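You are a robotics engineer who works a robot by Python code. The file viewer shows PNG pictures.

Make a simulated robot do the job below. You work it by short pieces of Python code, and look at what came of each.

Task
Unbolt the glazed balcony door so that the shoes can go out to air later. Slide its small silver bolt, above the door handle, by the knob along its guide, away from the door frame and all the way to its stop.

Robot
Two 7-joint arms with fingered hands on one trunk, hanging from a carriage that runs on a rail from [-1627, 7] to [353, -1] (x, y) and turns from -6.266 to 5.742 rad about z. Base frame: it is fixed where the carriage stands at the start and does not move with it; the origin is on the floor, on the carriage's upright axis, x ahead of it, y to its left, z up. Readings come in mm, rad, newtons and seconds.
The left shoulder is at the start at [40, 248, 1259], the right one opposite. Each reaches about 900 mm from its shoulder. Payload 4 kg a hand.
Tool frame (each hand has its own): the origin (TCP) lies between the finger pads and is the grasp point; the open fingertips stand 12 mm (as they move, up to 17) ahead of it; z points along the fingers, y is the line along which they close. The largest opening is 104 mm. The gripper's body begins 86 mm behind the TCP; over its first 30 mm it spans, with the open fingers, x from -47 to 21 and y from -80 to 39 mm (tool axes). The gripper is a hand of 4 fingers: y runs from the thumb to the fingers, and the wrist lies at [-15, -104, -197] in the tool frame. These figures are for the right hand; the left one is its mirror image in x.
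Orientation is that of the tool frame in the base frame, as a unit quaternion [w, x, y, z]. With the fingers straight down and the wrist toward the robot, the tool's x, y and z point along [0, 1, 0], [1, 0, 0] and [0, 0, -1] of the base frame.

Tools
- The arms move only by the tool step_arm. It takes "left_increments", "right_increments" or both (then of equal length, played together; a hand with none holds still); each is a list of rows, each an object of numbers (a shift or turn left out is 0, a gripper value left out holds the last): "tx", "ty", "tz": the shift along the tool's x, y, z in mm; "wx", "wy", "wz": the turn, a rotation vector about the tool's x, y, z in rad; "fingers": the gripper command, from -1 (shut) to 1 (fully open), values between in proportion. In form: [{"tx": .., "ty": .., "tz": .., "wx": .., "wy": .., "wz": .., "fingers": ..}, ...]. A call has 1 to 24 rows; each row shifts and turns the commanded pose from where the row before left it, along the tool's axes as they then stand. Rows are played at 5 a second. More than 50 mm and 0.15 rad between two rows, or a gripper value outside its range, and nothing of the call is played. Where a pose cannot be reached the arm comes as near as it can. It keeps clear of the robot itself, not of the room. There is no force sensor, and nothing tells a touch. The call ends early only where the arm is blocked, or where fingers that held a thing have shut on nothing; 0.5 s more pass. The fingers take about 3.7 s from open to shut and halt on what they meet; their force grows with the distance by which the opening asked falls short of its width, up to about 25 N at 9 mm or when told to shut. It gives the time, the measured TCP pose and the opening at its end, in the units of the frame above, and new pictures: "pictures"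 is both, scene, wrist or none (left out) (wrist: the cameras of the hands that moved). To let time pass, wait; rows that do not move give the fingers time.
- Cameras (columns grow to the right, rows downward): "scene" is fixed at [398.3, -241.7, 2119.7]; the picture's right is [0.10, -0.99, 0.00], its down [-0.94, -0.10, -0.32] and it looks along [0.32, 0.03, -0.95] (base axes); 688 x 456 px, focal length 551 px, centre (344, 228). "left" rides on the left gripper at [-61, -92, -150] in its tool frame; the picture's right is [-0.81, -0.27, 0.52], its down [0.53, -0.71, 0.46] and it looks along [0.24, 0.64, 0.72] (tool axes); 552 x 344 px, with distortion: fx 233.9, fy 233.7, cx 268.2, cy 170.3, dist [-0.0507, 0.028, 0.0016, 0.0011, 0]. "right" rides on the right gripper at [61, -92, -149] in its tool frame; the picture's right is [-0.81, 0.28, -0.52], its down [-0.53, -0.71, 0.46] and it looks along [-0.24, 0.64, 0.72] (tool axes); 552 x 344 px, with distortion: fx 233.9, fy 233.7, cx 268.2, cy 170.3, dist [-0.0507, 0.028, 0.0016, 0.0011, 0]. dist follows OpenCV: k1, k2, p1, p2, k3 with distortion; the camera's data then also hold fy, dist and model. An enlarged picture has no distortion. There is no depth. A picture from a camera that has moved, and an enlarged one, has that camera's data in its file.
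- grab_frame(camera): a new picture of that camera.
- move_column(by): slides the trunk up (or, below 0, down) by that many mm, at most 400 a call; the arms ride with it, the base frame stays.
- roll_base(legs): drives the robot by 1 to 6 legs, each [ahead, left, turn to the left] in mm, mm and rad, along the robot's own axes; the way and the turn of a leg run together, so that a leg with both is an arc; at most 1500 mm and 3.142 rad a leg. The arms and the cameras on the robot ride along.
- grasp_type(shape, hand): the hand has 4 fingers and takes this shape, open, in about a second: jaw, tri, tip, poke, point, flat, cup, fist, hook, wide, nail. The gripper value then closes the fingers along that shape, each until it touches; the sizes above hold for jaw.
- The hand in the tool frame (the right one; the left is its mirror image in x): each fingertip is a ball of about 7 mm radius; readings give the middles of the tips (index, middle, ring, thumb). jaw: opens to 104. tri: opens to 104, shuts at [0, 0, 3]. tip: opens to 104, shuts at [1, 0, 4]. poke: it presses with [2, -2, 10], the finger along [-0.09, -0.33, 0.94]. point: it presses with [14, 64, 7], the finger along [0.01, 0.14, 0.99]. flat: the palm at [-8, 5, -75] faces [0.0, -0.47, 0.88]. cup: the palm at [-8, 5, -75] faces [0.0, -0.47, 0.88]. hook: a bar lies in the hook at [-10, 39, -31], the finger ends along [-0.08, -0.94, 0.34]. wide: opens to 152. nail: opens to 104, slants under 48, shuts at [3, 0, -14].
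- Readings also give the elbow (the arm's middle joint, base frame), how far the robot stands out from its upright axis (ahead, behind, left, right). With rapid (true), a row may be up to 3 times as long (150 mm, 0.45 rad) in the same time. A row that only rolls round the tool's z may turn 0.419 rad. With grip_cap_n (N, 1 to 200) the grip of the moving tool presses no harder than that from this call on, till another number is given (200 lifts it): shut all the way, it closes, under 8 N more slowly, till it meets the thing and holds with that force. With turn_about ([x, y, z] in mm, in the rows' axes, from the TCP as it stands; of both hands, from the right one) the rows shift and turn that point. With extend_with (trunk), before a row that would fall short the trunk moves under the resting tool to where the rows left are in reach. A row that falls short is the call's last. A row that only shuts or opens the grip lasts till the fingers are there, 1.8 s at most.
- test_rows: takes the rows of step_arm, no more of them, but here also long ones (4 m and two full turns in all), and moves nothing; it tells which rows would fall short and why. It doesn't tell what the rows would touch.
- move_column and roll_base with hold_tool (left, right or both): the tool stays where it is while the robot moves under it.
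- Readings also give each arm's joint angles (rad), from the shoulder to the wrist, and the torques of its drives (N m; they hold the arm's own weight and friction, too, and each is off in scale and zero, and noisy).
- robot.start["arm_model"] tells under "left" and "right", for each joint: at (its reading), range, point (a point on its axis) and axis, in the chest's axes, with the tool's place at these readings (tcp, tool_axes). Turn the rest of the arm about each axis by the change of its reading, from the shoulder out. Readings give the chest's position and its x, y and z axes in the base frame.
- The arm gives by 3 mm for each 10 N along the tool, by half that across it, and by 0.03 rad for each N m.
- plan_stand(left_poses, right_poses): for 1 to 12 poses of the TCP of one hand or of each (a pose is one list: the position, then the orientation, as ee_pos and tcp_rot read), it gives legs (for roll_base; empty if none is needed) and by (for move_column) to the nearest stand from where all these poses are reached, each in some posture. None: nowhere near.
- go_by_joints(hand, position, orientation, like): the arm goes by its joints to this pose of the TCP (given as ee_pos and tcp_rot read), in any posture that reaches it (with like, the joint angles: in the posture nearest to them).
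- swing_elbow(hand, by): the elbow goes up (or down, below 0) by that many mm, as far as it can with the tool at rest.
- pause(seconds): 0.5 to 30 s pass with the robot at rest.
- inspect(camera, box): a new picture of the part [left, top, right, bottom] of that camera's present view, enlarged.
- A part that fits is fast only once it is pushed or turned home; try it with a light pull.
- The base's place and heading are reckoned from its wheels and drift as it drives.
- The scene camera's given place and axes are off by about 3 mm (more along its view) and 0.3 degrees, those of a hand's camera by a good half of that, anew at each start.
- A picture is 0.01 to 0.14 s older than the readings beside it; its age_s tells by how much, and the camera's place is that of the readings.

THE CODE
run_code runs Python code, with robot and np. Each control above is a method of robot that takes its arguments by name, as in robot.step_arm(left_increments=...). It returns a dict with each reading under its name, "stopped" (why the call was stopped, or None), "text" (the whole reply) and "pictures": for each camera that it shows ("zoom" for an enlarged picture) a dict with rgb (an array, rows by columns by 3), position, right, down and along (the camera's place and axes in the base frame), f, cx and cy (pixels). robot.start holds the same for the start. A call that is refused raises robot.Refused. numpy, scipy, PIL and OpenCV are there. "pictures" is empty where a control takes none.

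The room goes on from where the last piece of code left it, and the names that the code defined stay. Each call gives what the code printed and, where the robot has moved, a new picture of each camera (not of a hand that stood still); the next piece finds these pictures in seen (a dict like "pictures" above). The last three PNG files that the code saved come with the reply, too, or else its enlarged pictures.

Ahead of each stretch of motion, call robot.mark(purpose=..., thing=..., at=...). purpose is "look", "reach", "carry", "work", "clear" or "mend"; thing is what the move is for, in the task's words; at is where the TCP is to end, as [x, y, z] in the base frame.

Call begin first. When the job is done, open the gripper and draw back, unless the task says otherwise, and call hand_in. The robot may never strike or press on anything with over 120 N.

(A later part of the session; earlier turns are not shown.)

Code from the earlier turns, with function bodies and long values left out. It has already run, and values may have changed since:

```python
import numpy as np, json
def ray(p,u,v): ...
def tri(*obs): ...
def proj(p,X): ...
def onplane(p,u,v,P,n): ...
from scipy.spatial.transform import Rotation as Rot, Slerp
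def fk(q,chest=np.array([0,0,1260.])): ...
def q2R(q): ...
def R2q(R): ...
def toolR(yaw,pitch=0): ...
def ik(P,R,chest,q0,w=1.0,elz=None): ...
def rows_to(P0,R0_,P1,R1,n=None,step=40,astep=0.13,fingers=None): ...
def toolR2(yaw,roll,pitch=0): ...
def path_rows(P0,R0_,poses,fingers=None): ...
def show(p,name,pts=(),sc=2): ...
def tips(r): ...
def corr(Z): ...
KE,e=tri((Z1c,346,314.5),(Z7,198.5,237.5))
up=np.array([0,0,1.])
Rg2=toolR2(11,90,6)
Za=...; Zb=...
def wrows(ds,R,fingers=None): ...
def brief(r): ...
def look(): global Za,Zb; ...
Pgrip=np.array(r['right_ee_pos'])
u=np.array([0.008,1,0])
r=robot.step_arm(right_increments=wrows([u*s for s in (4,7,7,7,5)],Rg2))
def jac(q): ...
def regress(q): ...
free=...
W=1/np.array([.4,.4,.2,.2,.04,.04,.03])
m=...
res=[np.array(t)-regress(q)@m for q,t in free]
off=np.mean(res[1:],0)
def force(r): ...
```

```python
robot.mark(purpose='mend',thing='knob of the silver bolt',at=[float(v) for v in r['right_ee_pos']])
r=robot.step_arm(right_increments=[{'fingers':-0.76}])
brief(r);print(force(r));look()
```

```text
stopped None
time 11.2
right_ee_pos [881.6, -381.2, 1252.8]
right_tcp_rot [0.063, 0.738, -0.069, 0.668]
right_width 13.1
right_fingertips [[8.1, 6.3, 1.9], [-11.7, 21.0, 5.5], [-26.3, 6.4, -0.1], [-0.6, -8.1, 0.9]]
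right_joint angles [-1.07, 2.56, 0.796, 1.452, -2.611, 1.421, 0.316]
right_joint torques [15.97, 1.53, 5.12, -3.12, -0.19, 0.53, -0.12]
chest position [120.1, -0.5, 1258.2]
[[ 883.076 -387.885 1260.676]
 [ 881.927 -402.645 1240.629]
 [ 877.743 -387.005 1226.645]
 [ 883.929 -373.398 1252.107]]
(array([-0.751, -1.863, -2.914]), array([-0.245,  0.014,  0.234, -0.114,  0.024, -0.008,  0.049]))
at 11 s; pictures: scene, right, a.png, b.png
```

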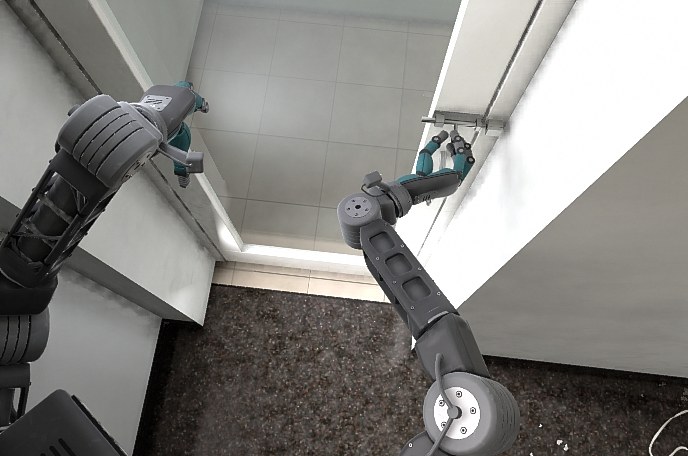

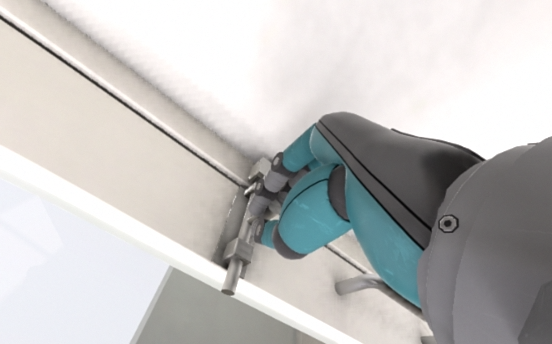

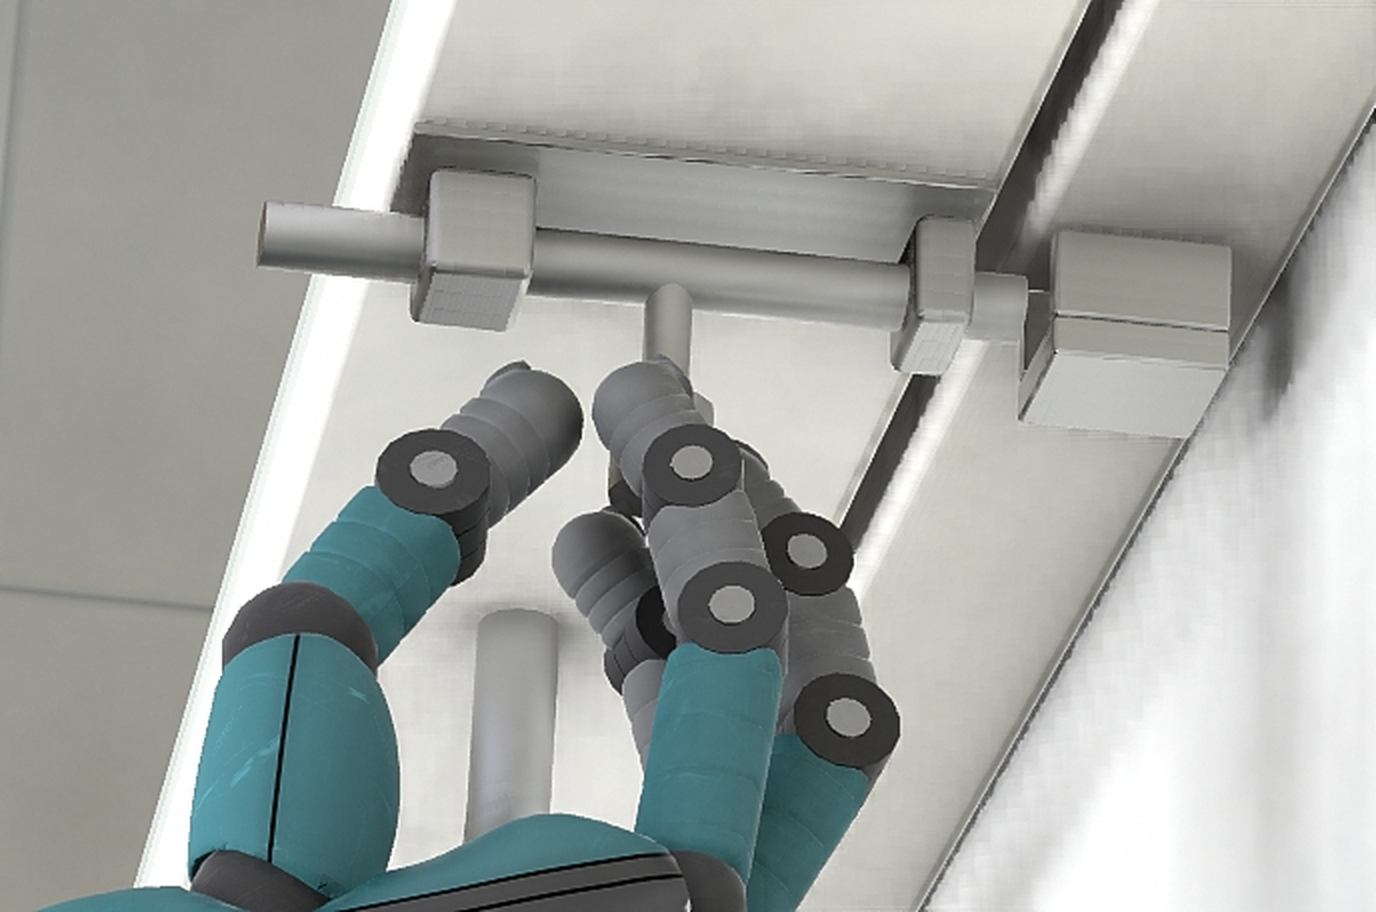

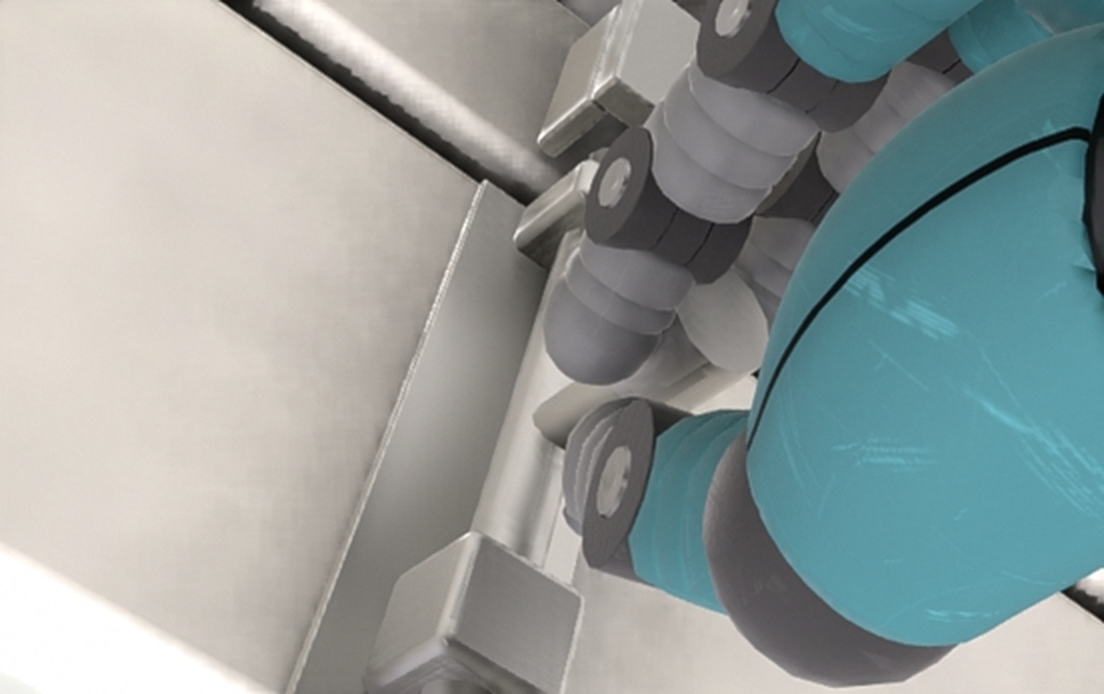

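```python
robot.mark(purpose='mend',thing='knob of the silver bolt',at=[881.5,-391.5,1251.8])
r=robot.step_arm(right_increments=wrows([[0,-1,2.5],[0,-3,0],[0,-3,-1],[0,-2,-2.2]],Rg2,-0.4))
brief(r);print(force(r));look()
```

```text
stopped None
time 12.4
right_ee_pos [880.5, -392.6, 1252.8]
right_tcp_rot [0.063, 0.74, -0.069, 0.667]
right_width 31.1
right_fingertips [[5.5, 23.3, 3.9], [-10.6, 22.8, 4.1], [-28.3, 23.2, -0.3], [-0.4, -22.8, 2.7]]
right_joint angles [-1.065, 2.545, 0.784, 1.452, -2.615, 1.405, 0.316]
right_joint torques [18.34, 2.83, 6.61, -3.33, -0.93, 0.34, -0.05]
chest position [119.7, -0.6, 1258.2]
[[ 880.539 -416.315 1257.895]
 [ 879.188 -415.57  1241.86 ]
 [ 873.012 -414.829 1224.71 ]
 [ 887.337 -370.69  1252.096]]
(array([ 0.315, -0.142,  0.035]), array([ 0.076, -0.263,  0.268, -0.063,  0.03 , -0.013,  0.04 ]))
at 12 s; pictures: scene, right, a.png, b.png
```

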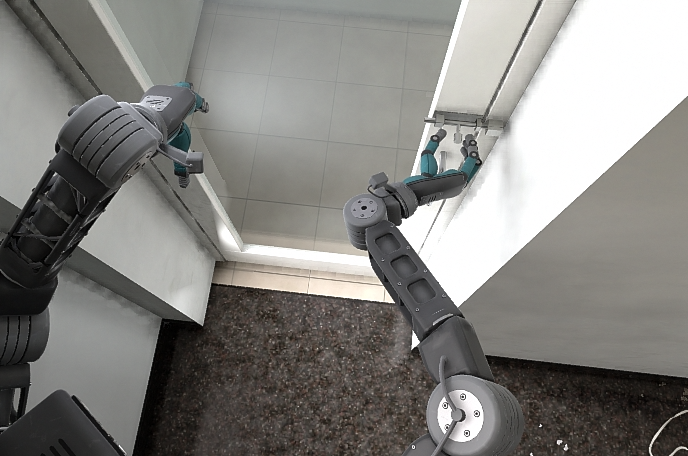

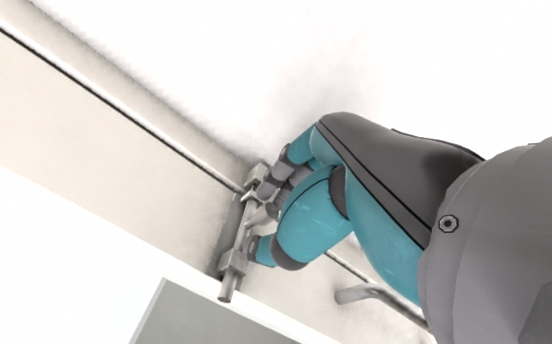

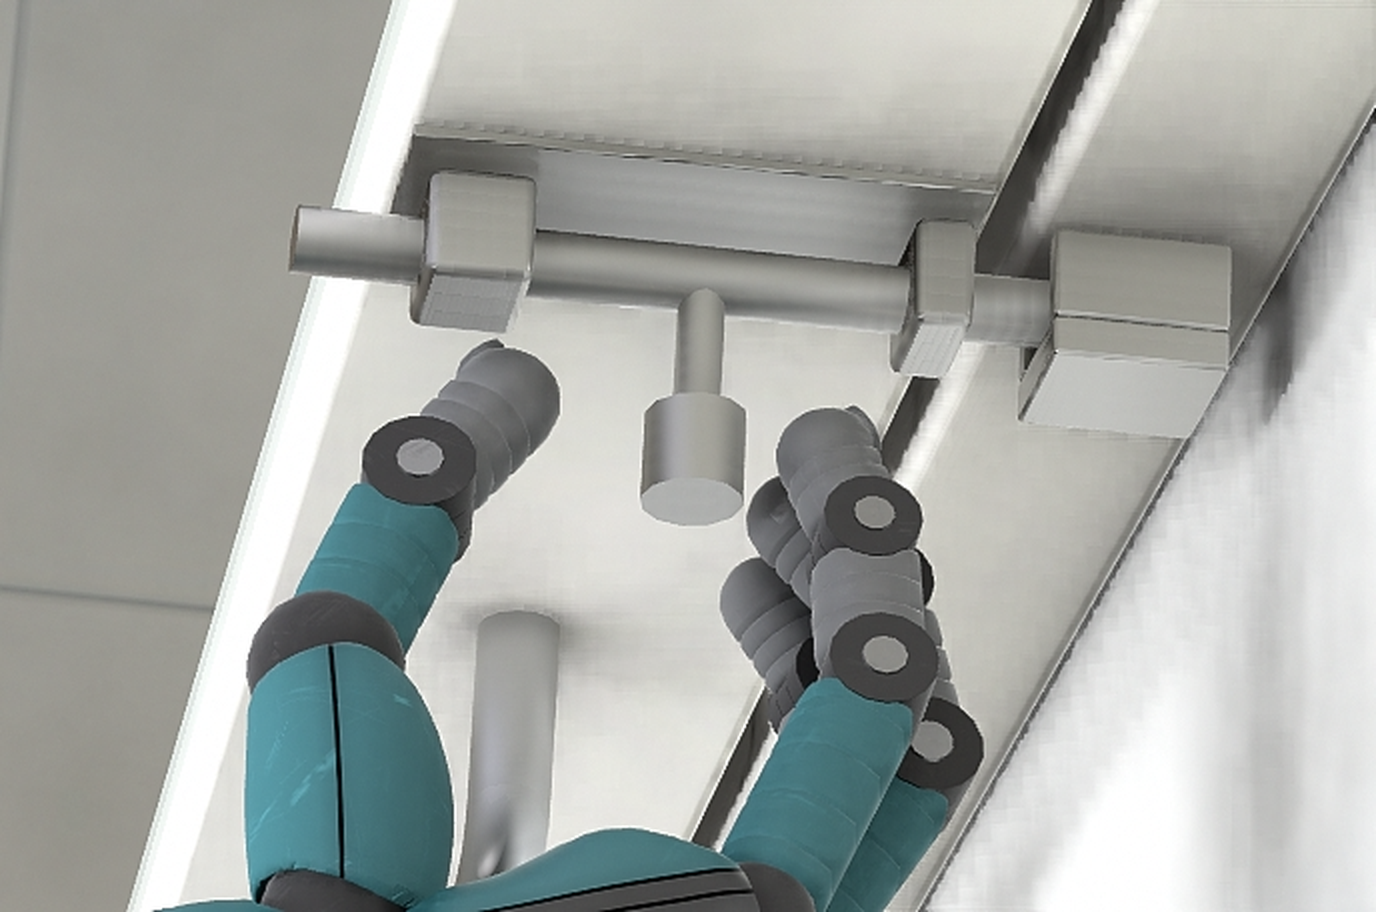

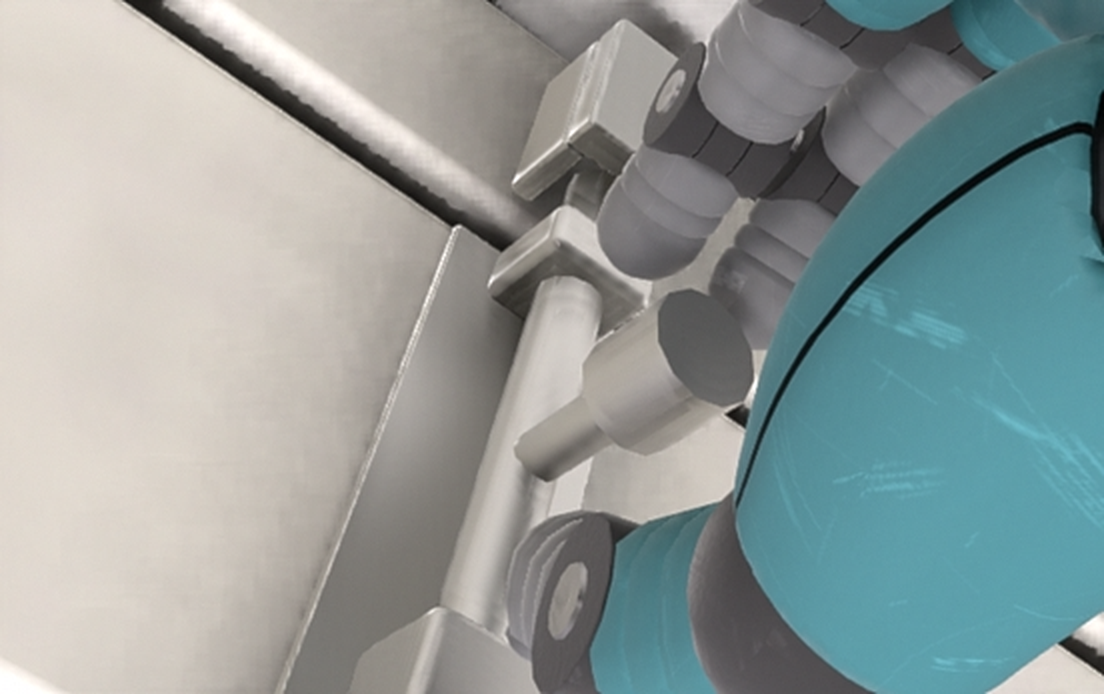

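```python
rows=wrows([[1.5,5,-1],[0,6,0],[0,5,0]],Rg2)
t=robot.test_rows(right_increments=rows+wrows([[0,8,0],[0,8,0]],Rg2))['text'];print(t)
if t.startswith('every'):
    robot.mark(purpose='work',thing='knob of the silver bolt',at=[882,-376,1251.8])
    r=robot.step_arm(right_increments=rows)
    brief(r);print(force(r));look()
```

```text
every row is in reach
right fingertips at the last pose, as now bent (base frame): [[882.0, -384.0, 1256.0], [880.0, -383.0, 1239.0], [875.0, -382.0, 1223.0], [889.0, -338.0, 1250.0]]
stopped None
time 13.4
right_ee_pos [883.2, -377.5, 1251.7]
right_tcp_rot [0.065, 0.739, -0.07, 0.666]
right_width 32.1
right_fingertips [[5.3, 25.1, 4.2], [-10.6, 22.8, 4.1], [-28.3, 23.2, -0.3], [-0.4, -22.8, 2.7]]
right_joint angles [-1.098, 2.56, 0.833, 1.44, -2.625, 1.436, 0.298]
right_joint torques [17.96, 3.29, 6.24, -2.37, -1.02, -0.05, -0.03]
chest position [119.8, -0.9, 1258.0]
[[ 883.066 -403.027 1256.609]
 [ 881.784 -400.481 1240.798]
 [ 875.606 -399.741 1223.648]
 [ 890.134 -355.622 1250.958]]
(array([ 1.368,  1.035, -0.473]), array([-0.17 , -0.277, -0.424,  0.27 , -0.022, -0.018,  0.098]))
at 13 s; pictures: scene, right, a.png, b.png
```

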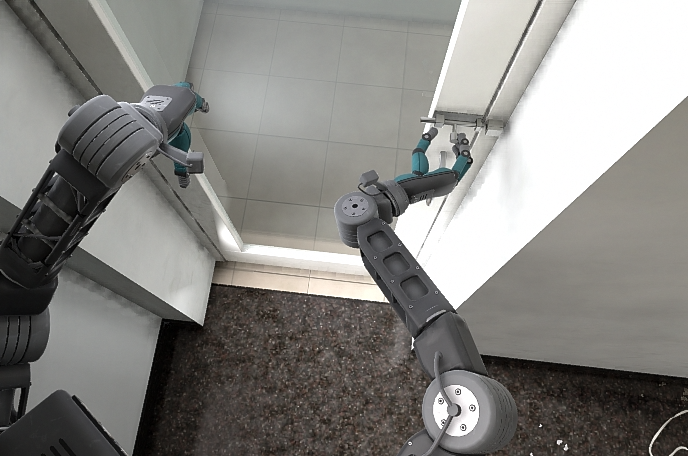

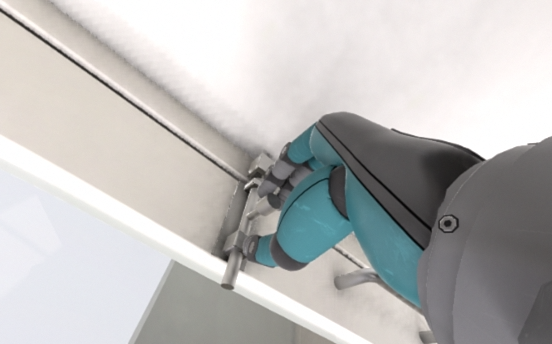

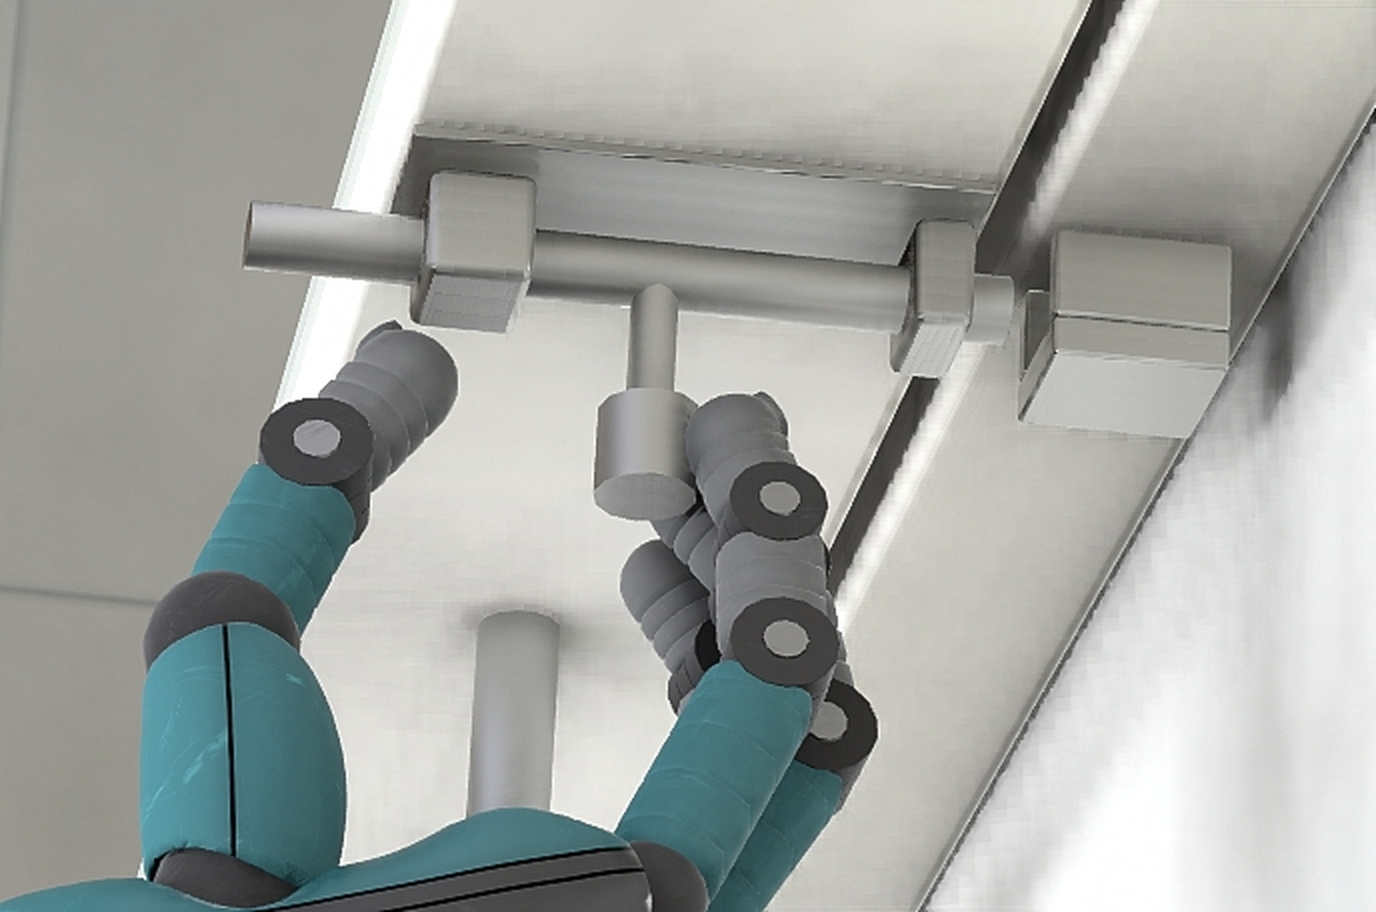

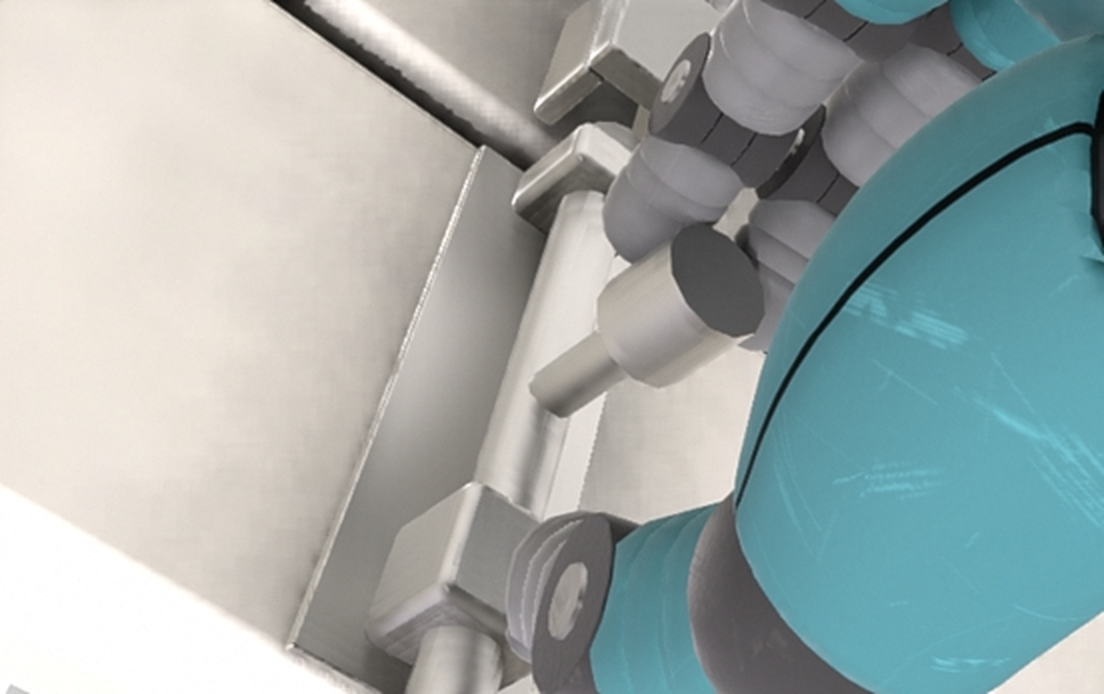

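```python
robot.mark(purpose='work',thing='knob of the silver bolt',at=[883,-368.5,1251.5])
r=robot.step_arm(right_increments=wrows([[0,5,-0.3],[0,4,0]],Rg2))
brief(r);print(force(r));look()
```

```text
stopped None
time 14.4
right_ee_pos [882.2, -368.4, 1250.3]
right_tcp_rot [0.065, 0.739, -0.07, 0.666]
right_width 30.1
right_fingertips [[7.2, 23.6, 5.2], [-10.6, 22.8, 4.1], [-28.3, 23.2, -0.3], [-0.4, -22.8, 2.7]]
right_joint angles [-1.126, 2.56, 0.878, 1.44, -2.644, 1.464, 0.283]
right_joint torques [18.11, 4.48, 6.83, -1.25, -0.87, -0.29, -0.16]
chest position [119.6, -1.2, 1261.0]
[[ 883.522 -392.676 1256.991]
 [ 880.784 -391.381 1239.398]
 [ 874.606 -390.641 1222.248]
 [ 889.134 -346.522 1249.558]]
(array([ 0.06 ,  3.109, -1.345]), array([ 0.532, -0.033, -0.165,  0.077,  0.006, -0.008,  0.013]))
at 14 s; pictures: scene, right, a.png, b.png
```

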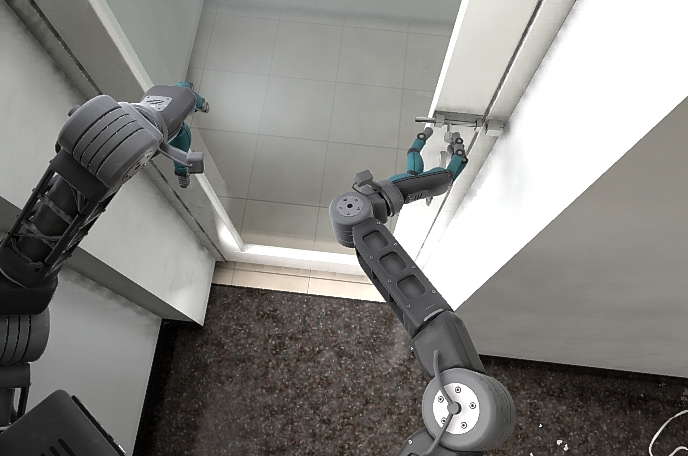

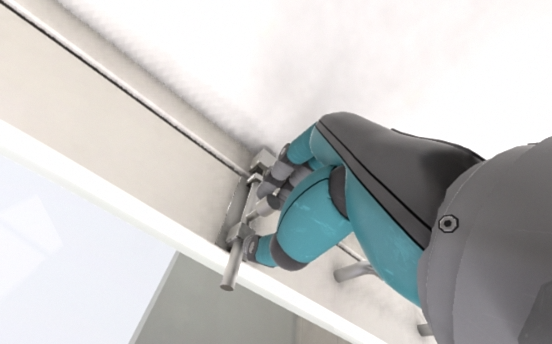

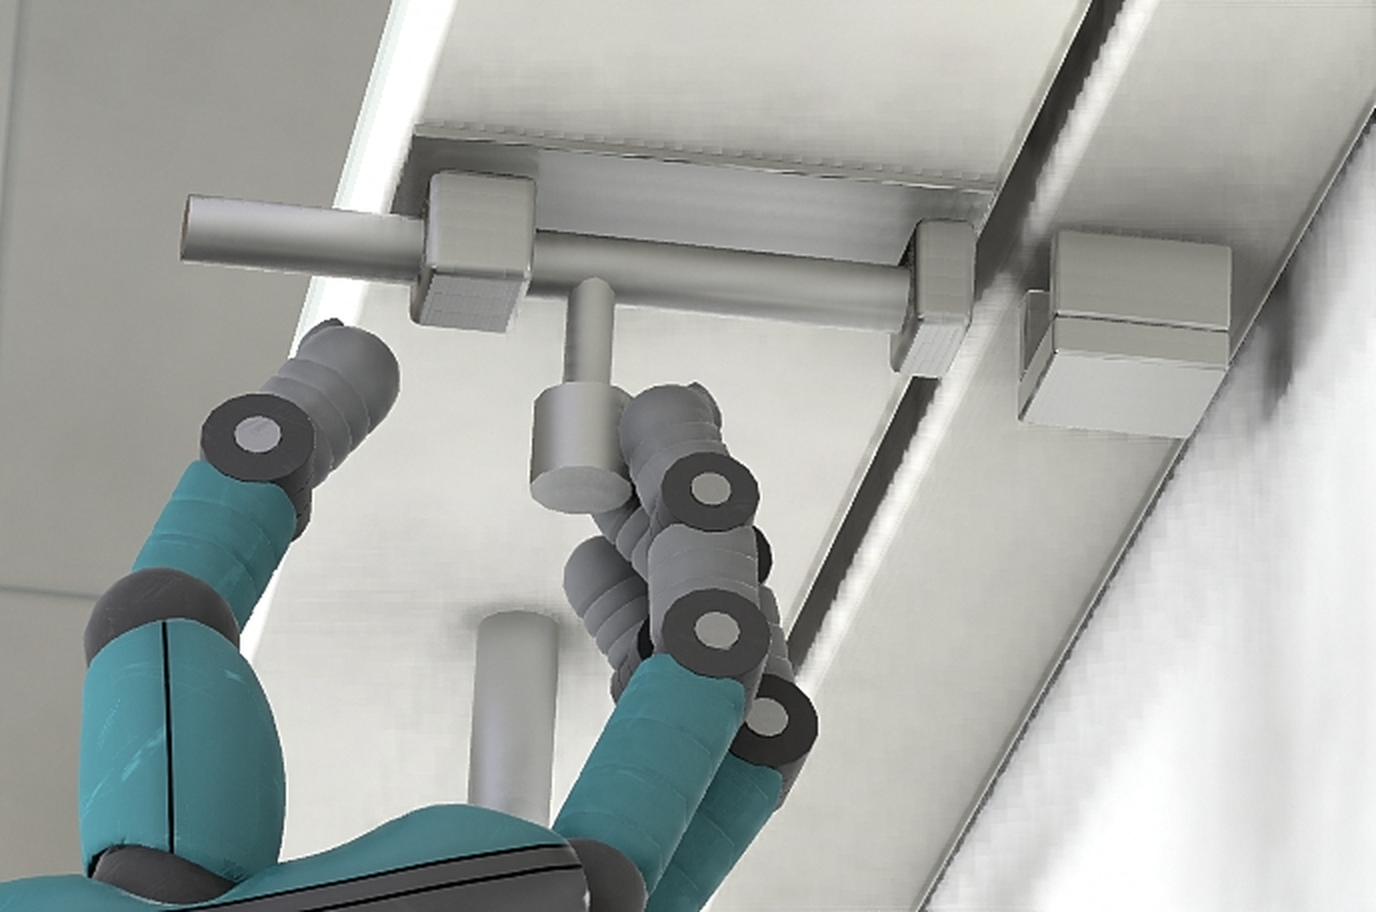

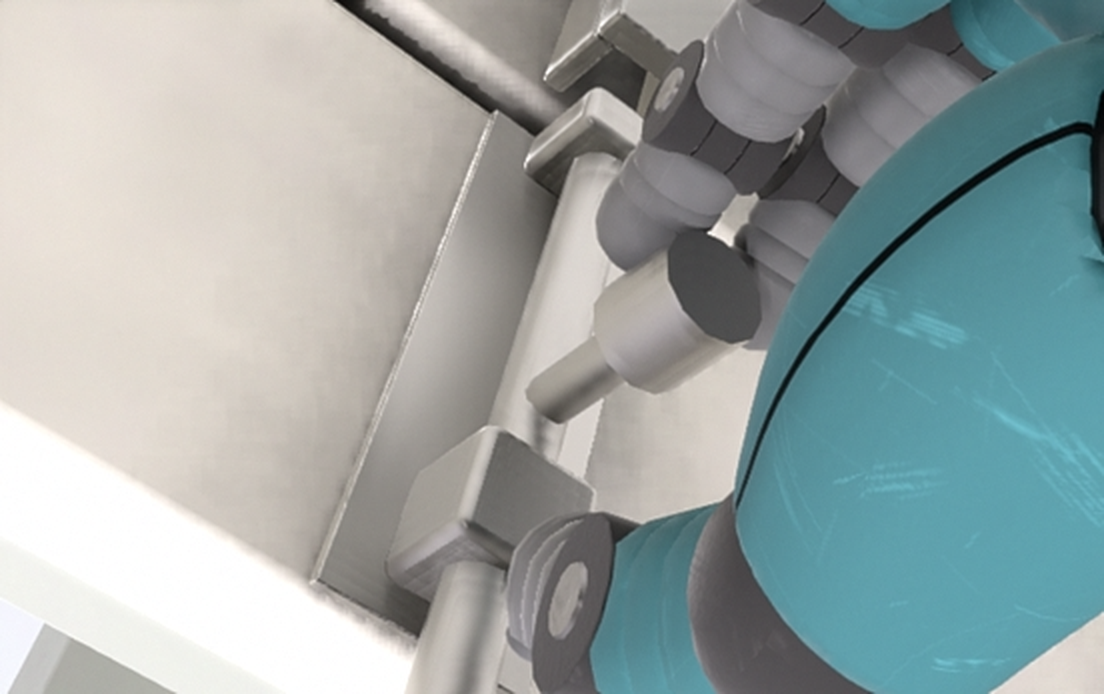

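```python
rows=wrows([[0,3,0.6],[0,3,0]],Rg2)
t=robot.test_rows(right_increments=rows+wrows([[0,4,0]],Rg2))['text'];print(t)
if t.startswith('every'):
    robot.mark(purpose='work',thing='knob of the silver bolt',at=[882.5,-362.5,1251.5])
    r=robot.step_arm(right_increments=rows)
    brief(r);print(force(r));look()
```

```text
every row is in reach
right fingertips at the last pose, as now bent (base frame): [[883.0, -381.0, 1257.0], [880.0, -381.0, 1240.0], [874.0, -380.0, 1223.0], [889.0, -335.0, 1251.0]]
stopped None
time 15.3
right_ee_pos [882.4, -364.8, 1251.4]
right_tcp_rot [0.066, 0.739, -0.07, 0.666]
right_width 32.5
right_fingertips [[5.9, 26.8, 4.2], [-10.9, 23.9, 3.8], [-28.3, 23.2, -0.3], [-0.4, -22.8, 2.7]]
right_joint angles [-1.147, 2.559, 0.913, 1.435, -2.66, 1.48, 0.265]
right_joint torques [17.11, 6.7, 7.78, 0.23, -0.96, -1.07, -0.19]
chest position [119.8, -2.4, 1259.7]
[[ 881.968 -391.997 1256.95 ]
 [ 880.417 -388.813 1240.269]
 [ 874.772 -387.072 1223.382]
 [ 889.363 -342.932 1250.625]]
(array([ 1.145,  6.578, -2.032]), array([-0.055, -0.057,  0.013,  0.01 ,  0.011, -0.01 ,  0.052]))
at 15 s; pictures: scene, right, a.png, b.png
```

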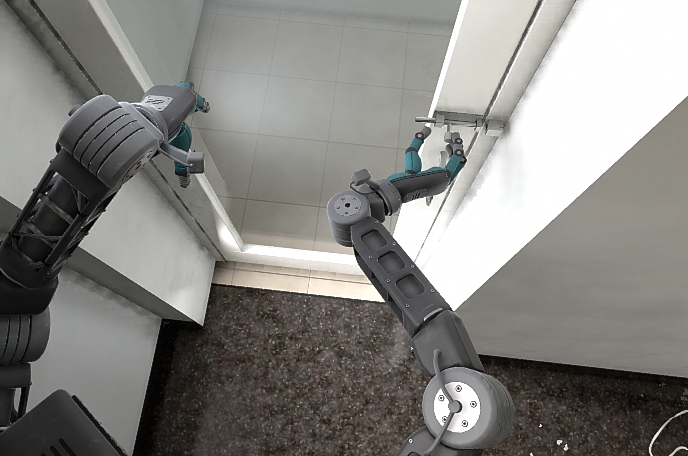

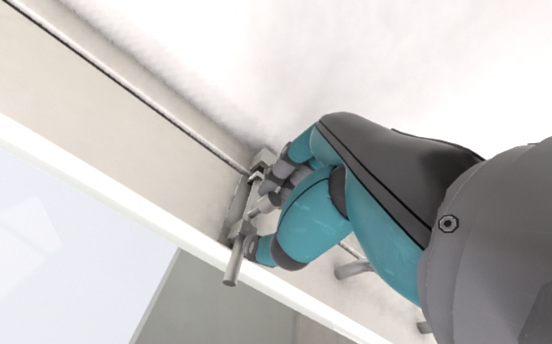

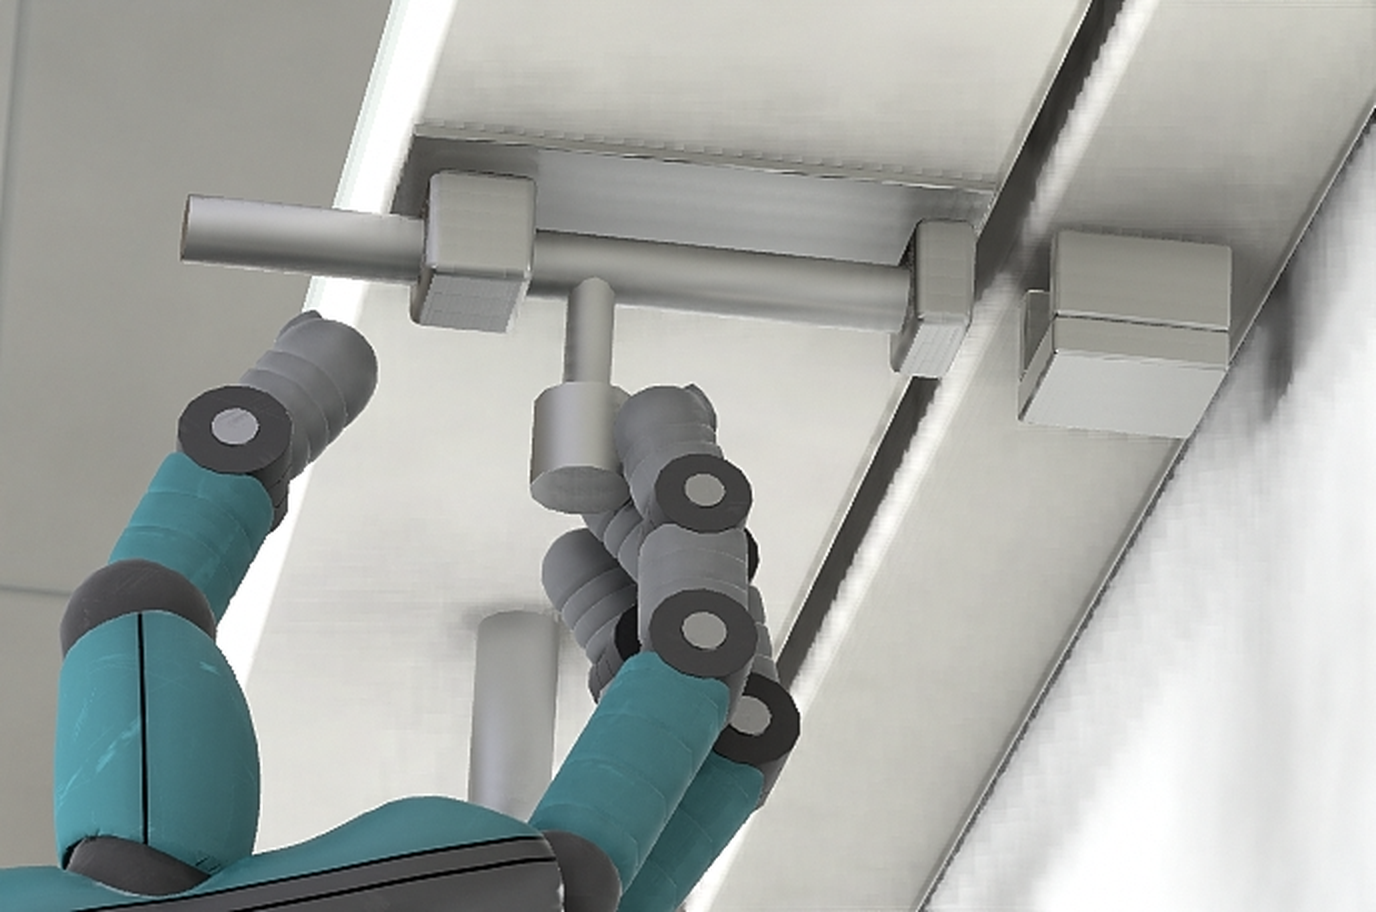

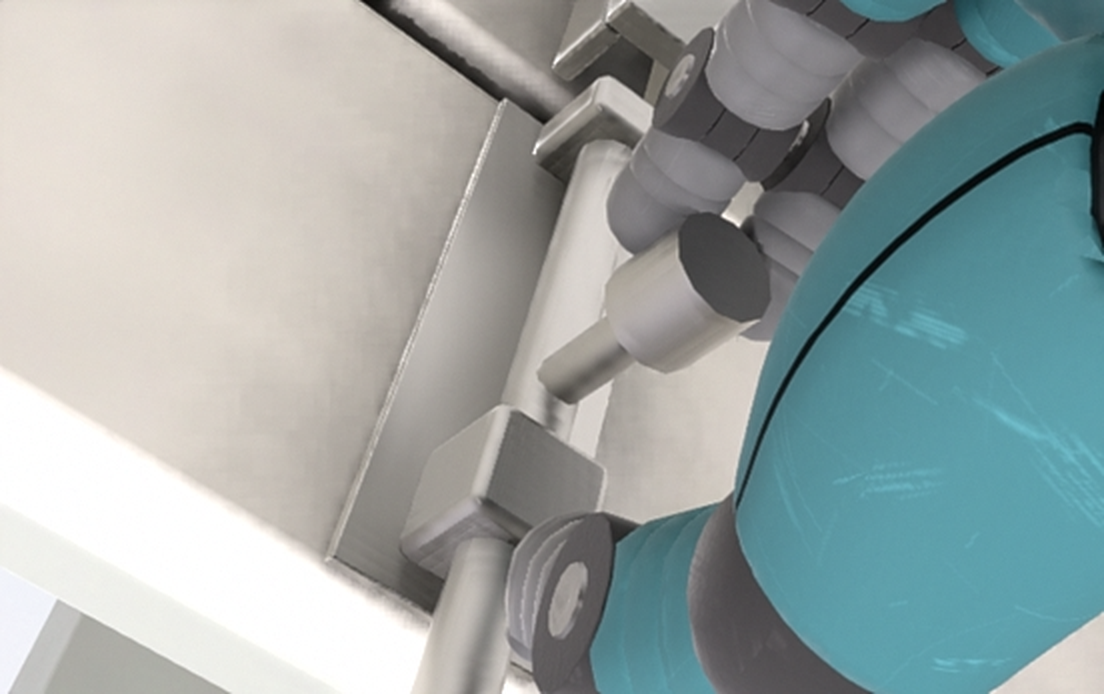

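```python
Zstop=Za
rows=wrows([[0,3,0],[0,3,0]],Rg2)
t=robot.test_rows(right_increments=rows)['text'];print(t)
if t.startswith('every'):
    robot.mark(purpose='work',thing='knob of the silver bolt',at=[882.5,-361,1251.5])
    r=robot.step_arm(right_increments=rows)
    brief(r);print(force(r));look()
```

```text
every row is in reach
right fingertips at the last pose, as now bent (base frame): [[881.0, -382.0, 1257.0], [880.0, -380.0, 1240.0], [874.0, -378.0, 1223.0], [889.0, -334.0, 1251.0]]
stopped None
time 16.3
right_ee_pos [881.4, -362.7, 1251.7]
right_tcp_rot [0.067, 0.739, -0.073, 0.667]
right_width 33.1
right_fingertips [[6.1, 26.9, 4.7], [-11.5, 25.0, 4.1], [-28.3, 23.2, -0.3], [-0.4, -22.8, 2.7]]
right_joint angles [-1.161, 2.555, 0.935, 1.436, -2.67, 1.496, 0.257]
right_joint torques [17.86, 10.93, 9.72, 2.37, -1.54, -1.91, -0.23]
chest position [120.3, -3.2, 1259.9]
[[ 881.293 -390.107 1257.333]
 [ 879.317 -387.801 1239.883]
 [ 873.696 -384.862 1223.616]
 [ 888.487 -340.87  1250.989]]
(array([ 0.673, 12.648, -0.63 ]), array([-0.332,  0.209,  0.028, -0.065,  0.001,  0.001,  0.023]))
at 16 s; pictures: scene, a.png, b.png
```

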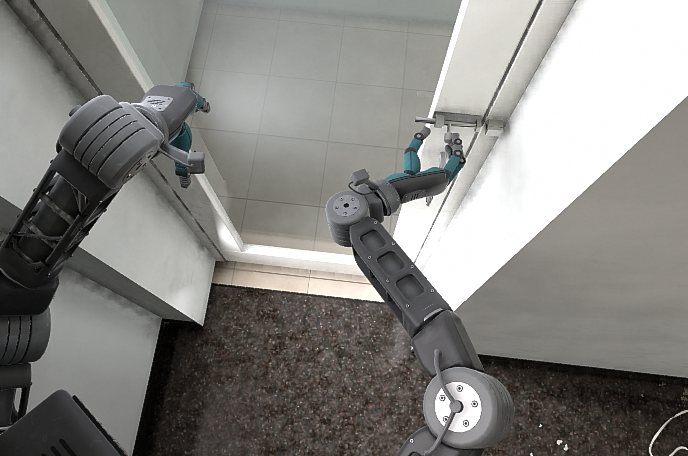

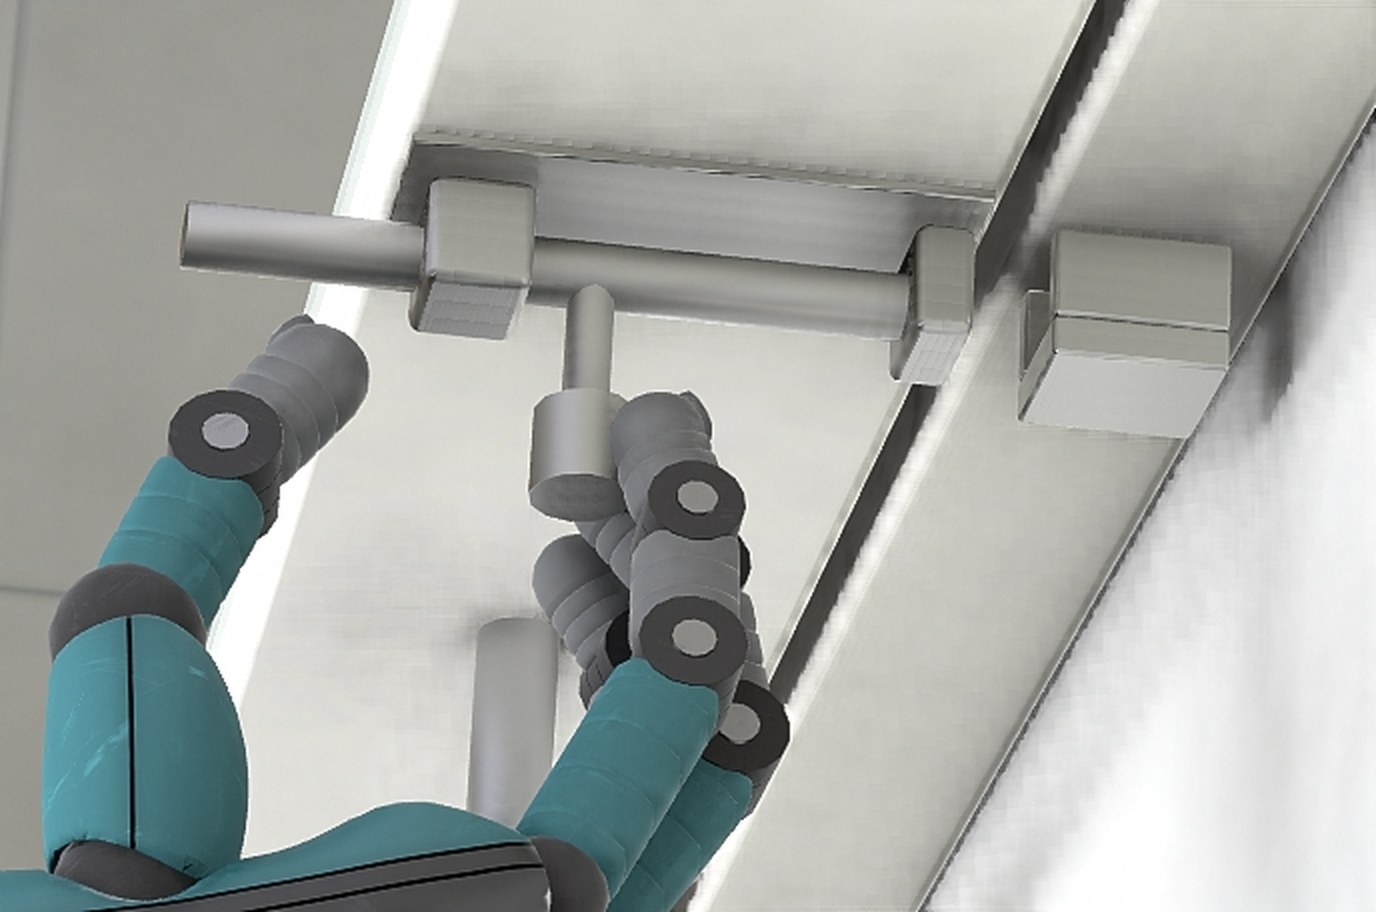

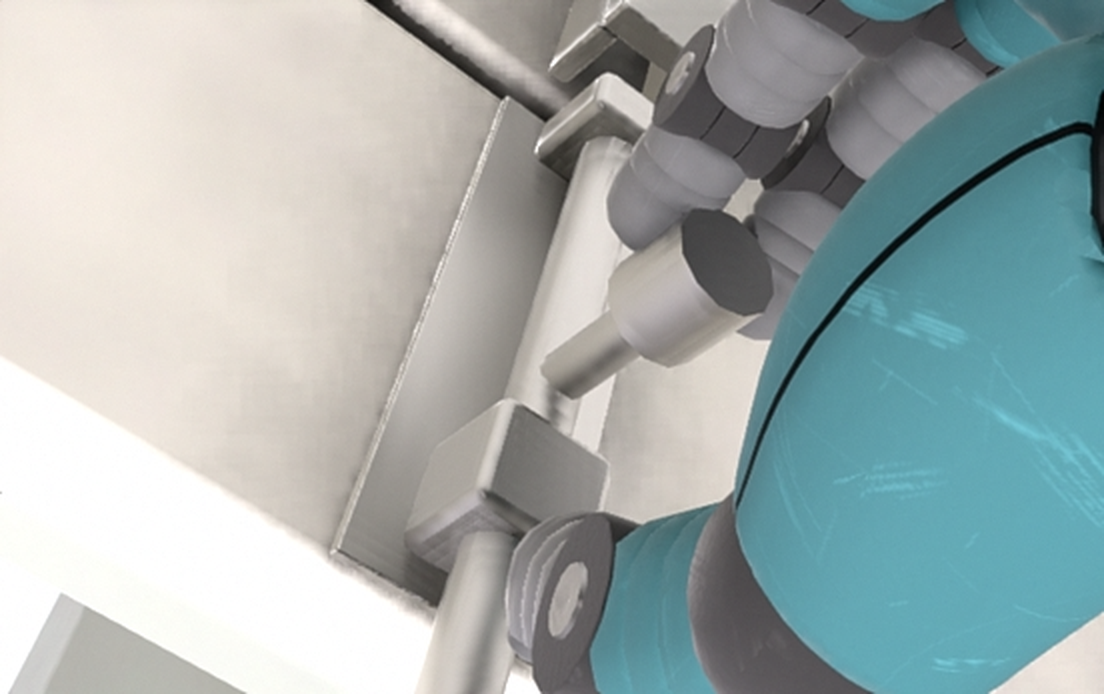

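```python
rows=wrows([[0.7,-7,0],[0,-8,0]],Rg2)+wrows([[-6,-4,0],[-16,0,0],[-24,0,0],[-28,0,0],[-28,0,0],[-24,0,0],[-16,0,0],[-8,0,0]],Rg2,1)+[{'fingers':1}]
t=robot.test_rows(right_increments=rows)['text'];print(t)
if t.startswith('every'):
    robot.mark(purpose='clear',thing='knob of the silver bolt',at=[733,-375,1251.5])
    r=robot.step_arm(right_increments=rows)
    brief(r);print(force(r));look()
    print('tail',onplane(Za,184/2,228/2,KE,up))
```

```text
every row is in reach
right fingertips at the last pose, as now bent (base frame): [[732.0, -402.0, 1256.0], [731.0, -400.0, 1240.0], [725.0, -397.0, 1223.0], [740.0, -353.0, 1251.0]]
stopped None
time 18.8
right_ee_pos [733.0, -374.2, 1252.1]
right_tcp_rot [0.065, 0.739, -0.069, 0.667]
right_width 97.9
right_fingertips [[5.5, 54.2, 3.9], [-11.1, 59.1, 4.6], [-27.9, 60.3, 0.7], [-0.2, -58.6, 1.9]]
right_joint angles [-0.792, 2.328, 0.649, 2.07, -2.634, 1.707, 0.431]
right_joint torques [13.35, 5.69, 6.66, -2.76, -0.83, 0.42, -0.13]
chest position [119.0, 0.2, 1260.7]
[[ 727.136 -428.244 1257.393]
 [ 725.224 -432.934 1240.827]
 [ 719.496 -433.122 1224.516]
 [ 745.893 -317.008 1251.472]]
(array([ 0.94 , -0.661, -0.451]), array([ 0.205,  0.4  ,  0.434, -0.231,  0.043,  0.004, -0.024]))
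tail [ 913.742 -320.239 1249.269]
at 20 s; pictures: scene, right, a.png, b.png
```

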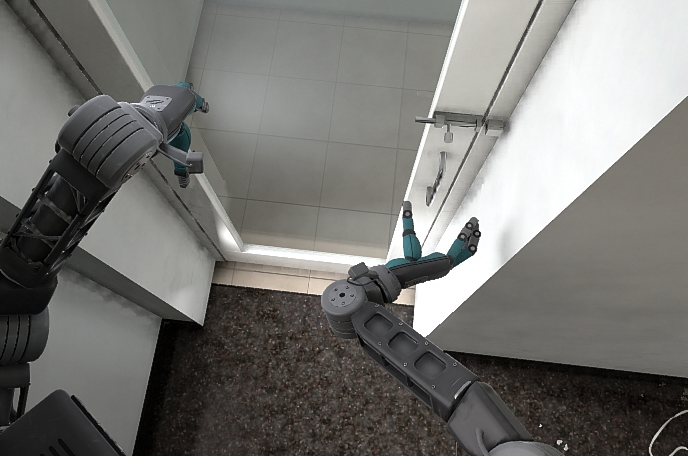

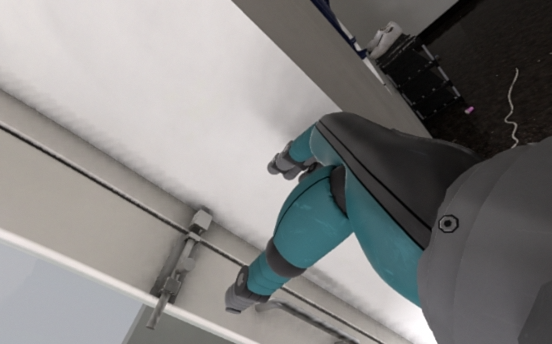

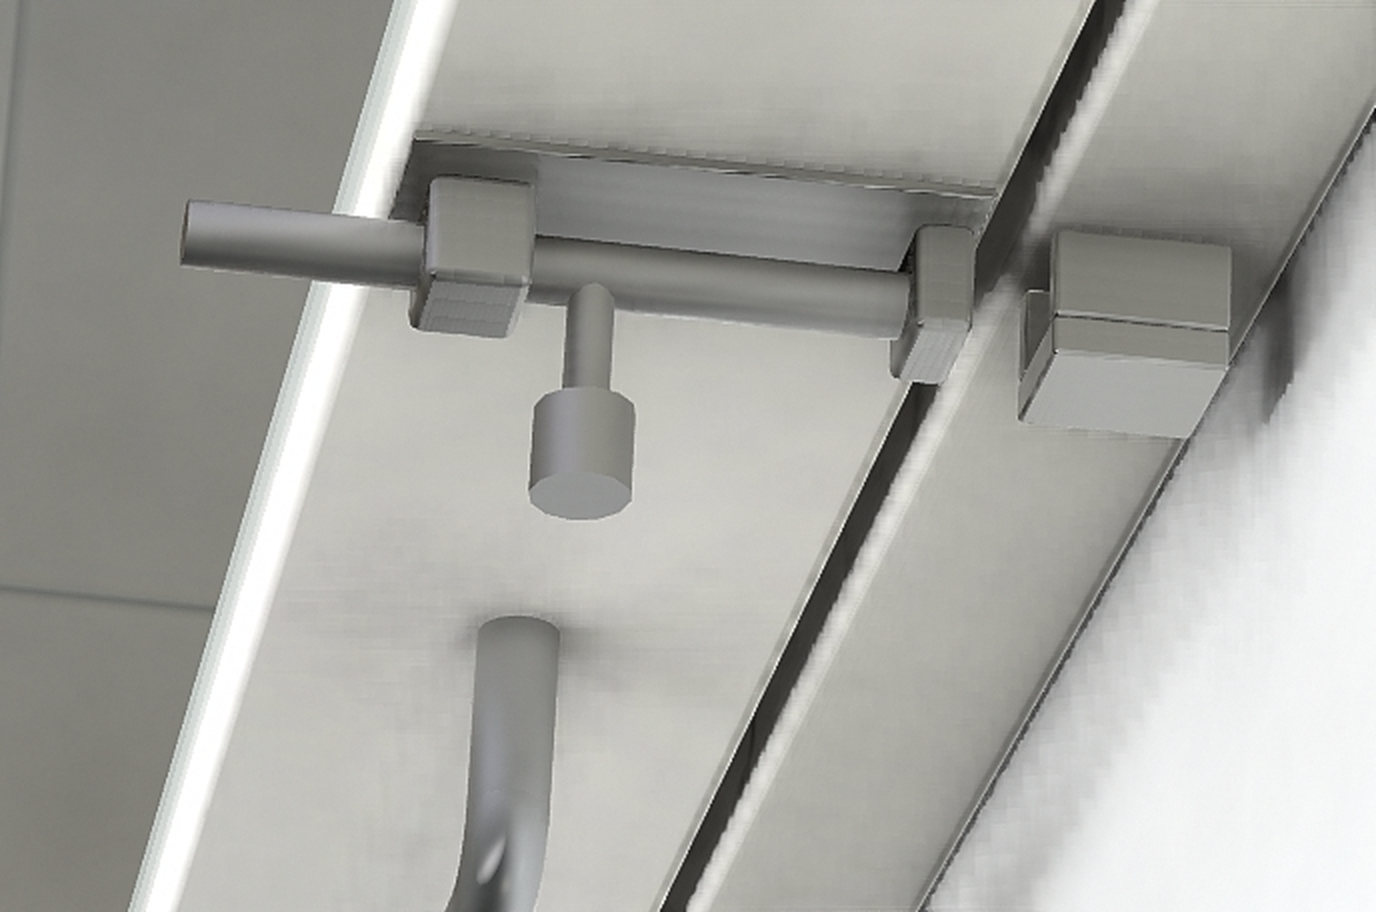

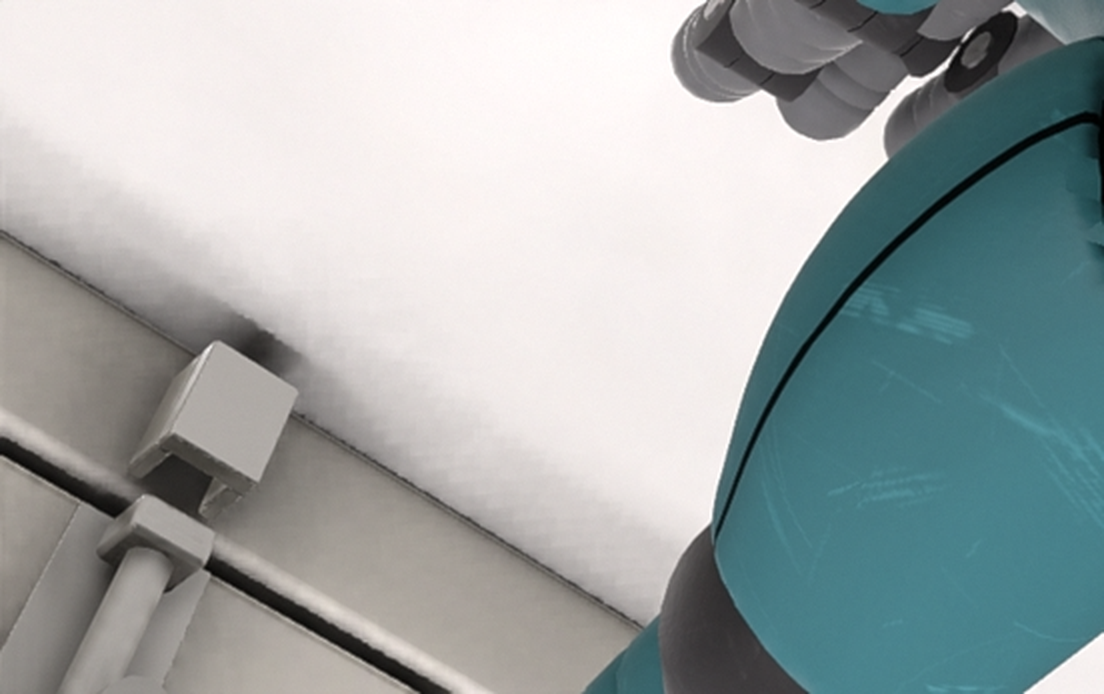

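Request:
hand_in()

```text
Handed in.
```

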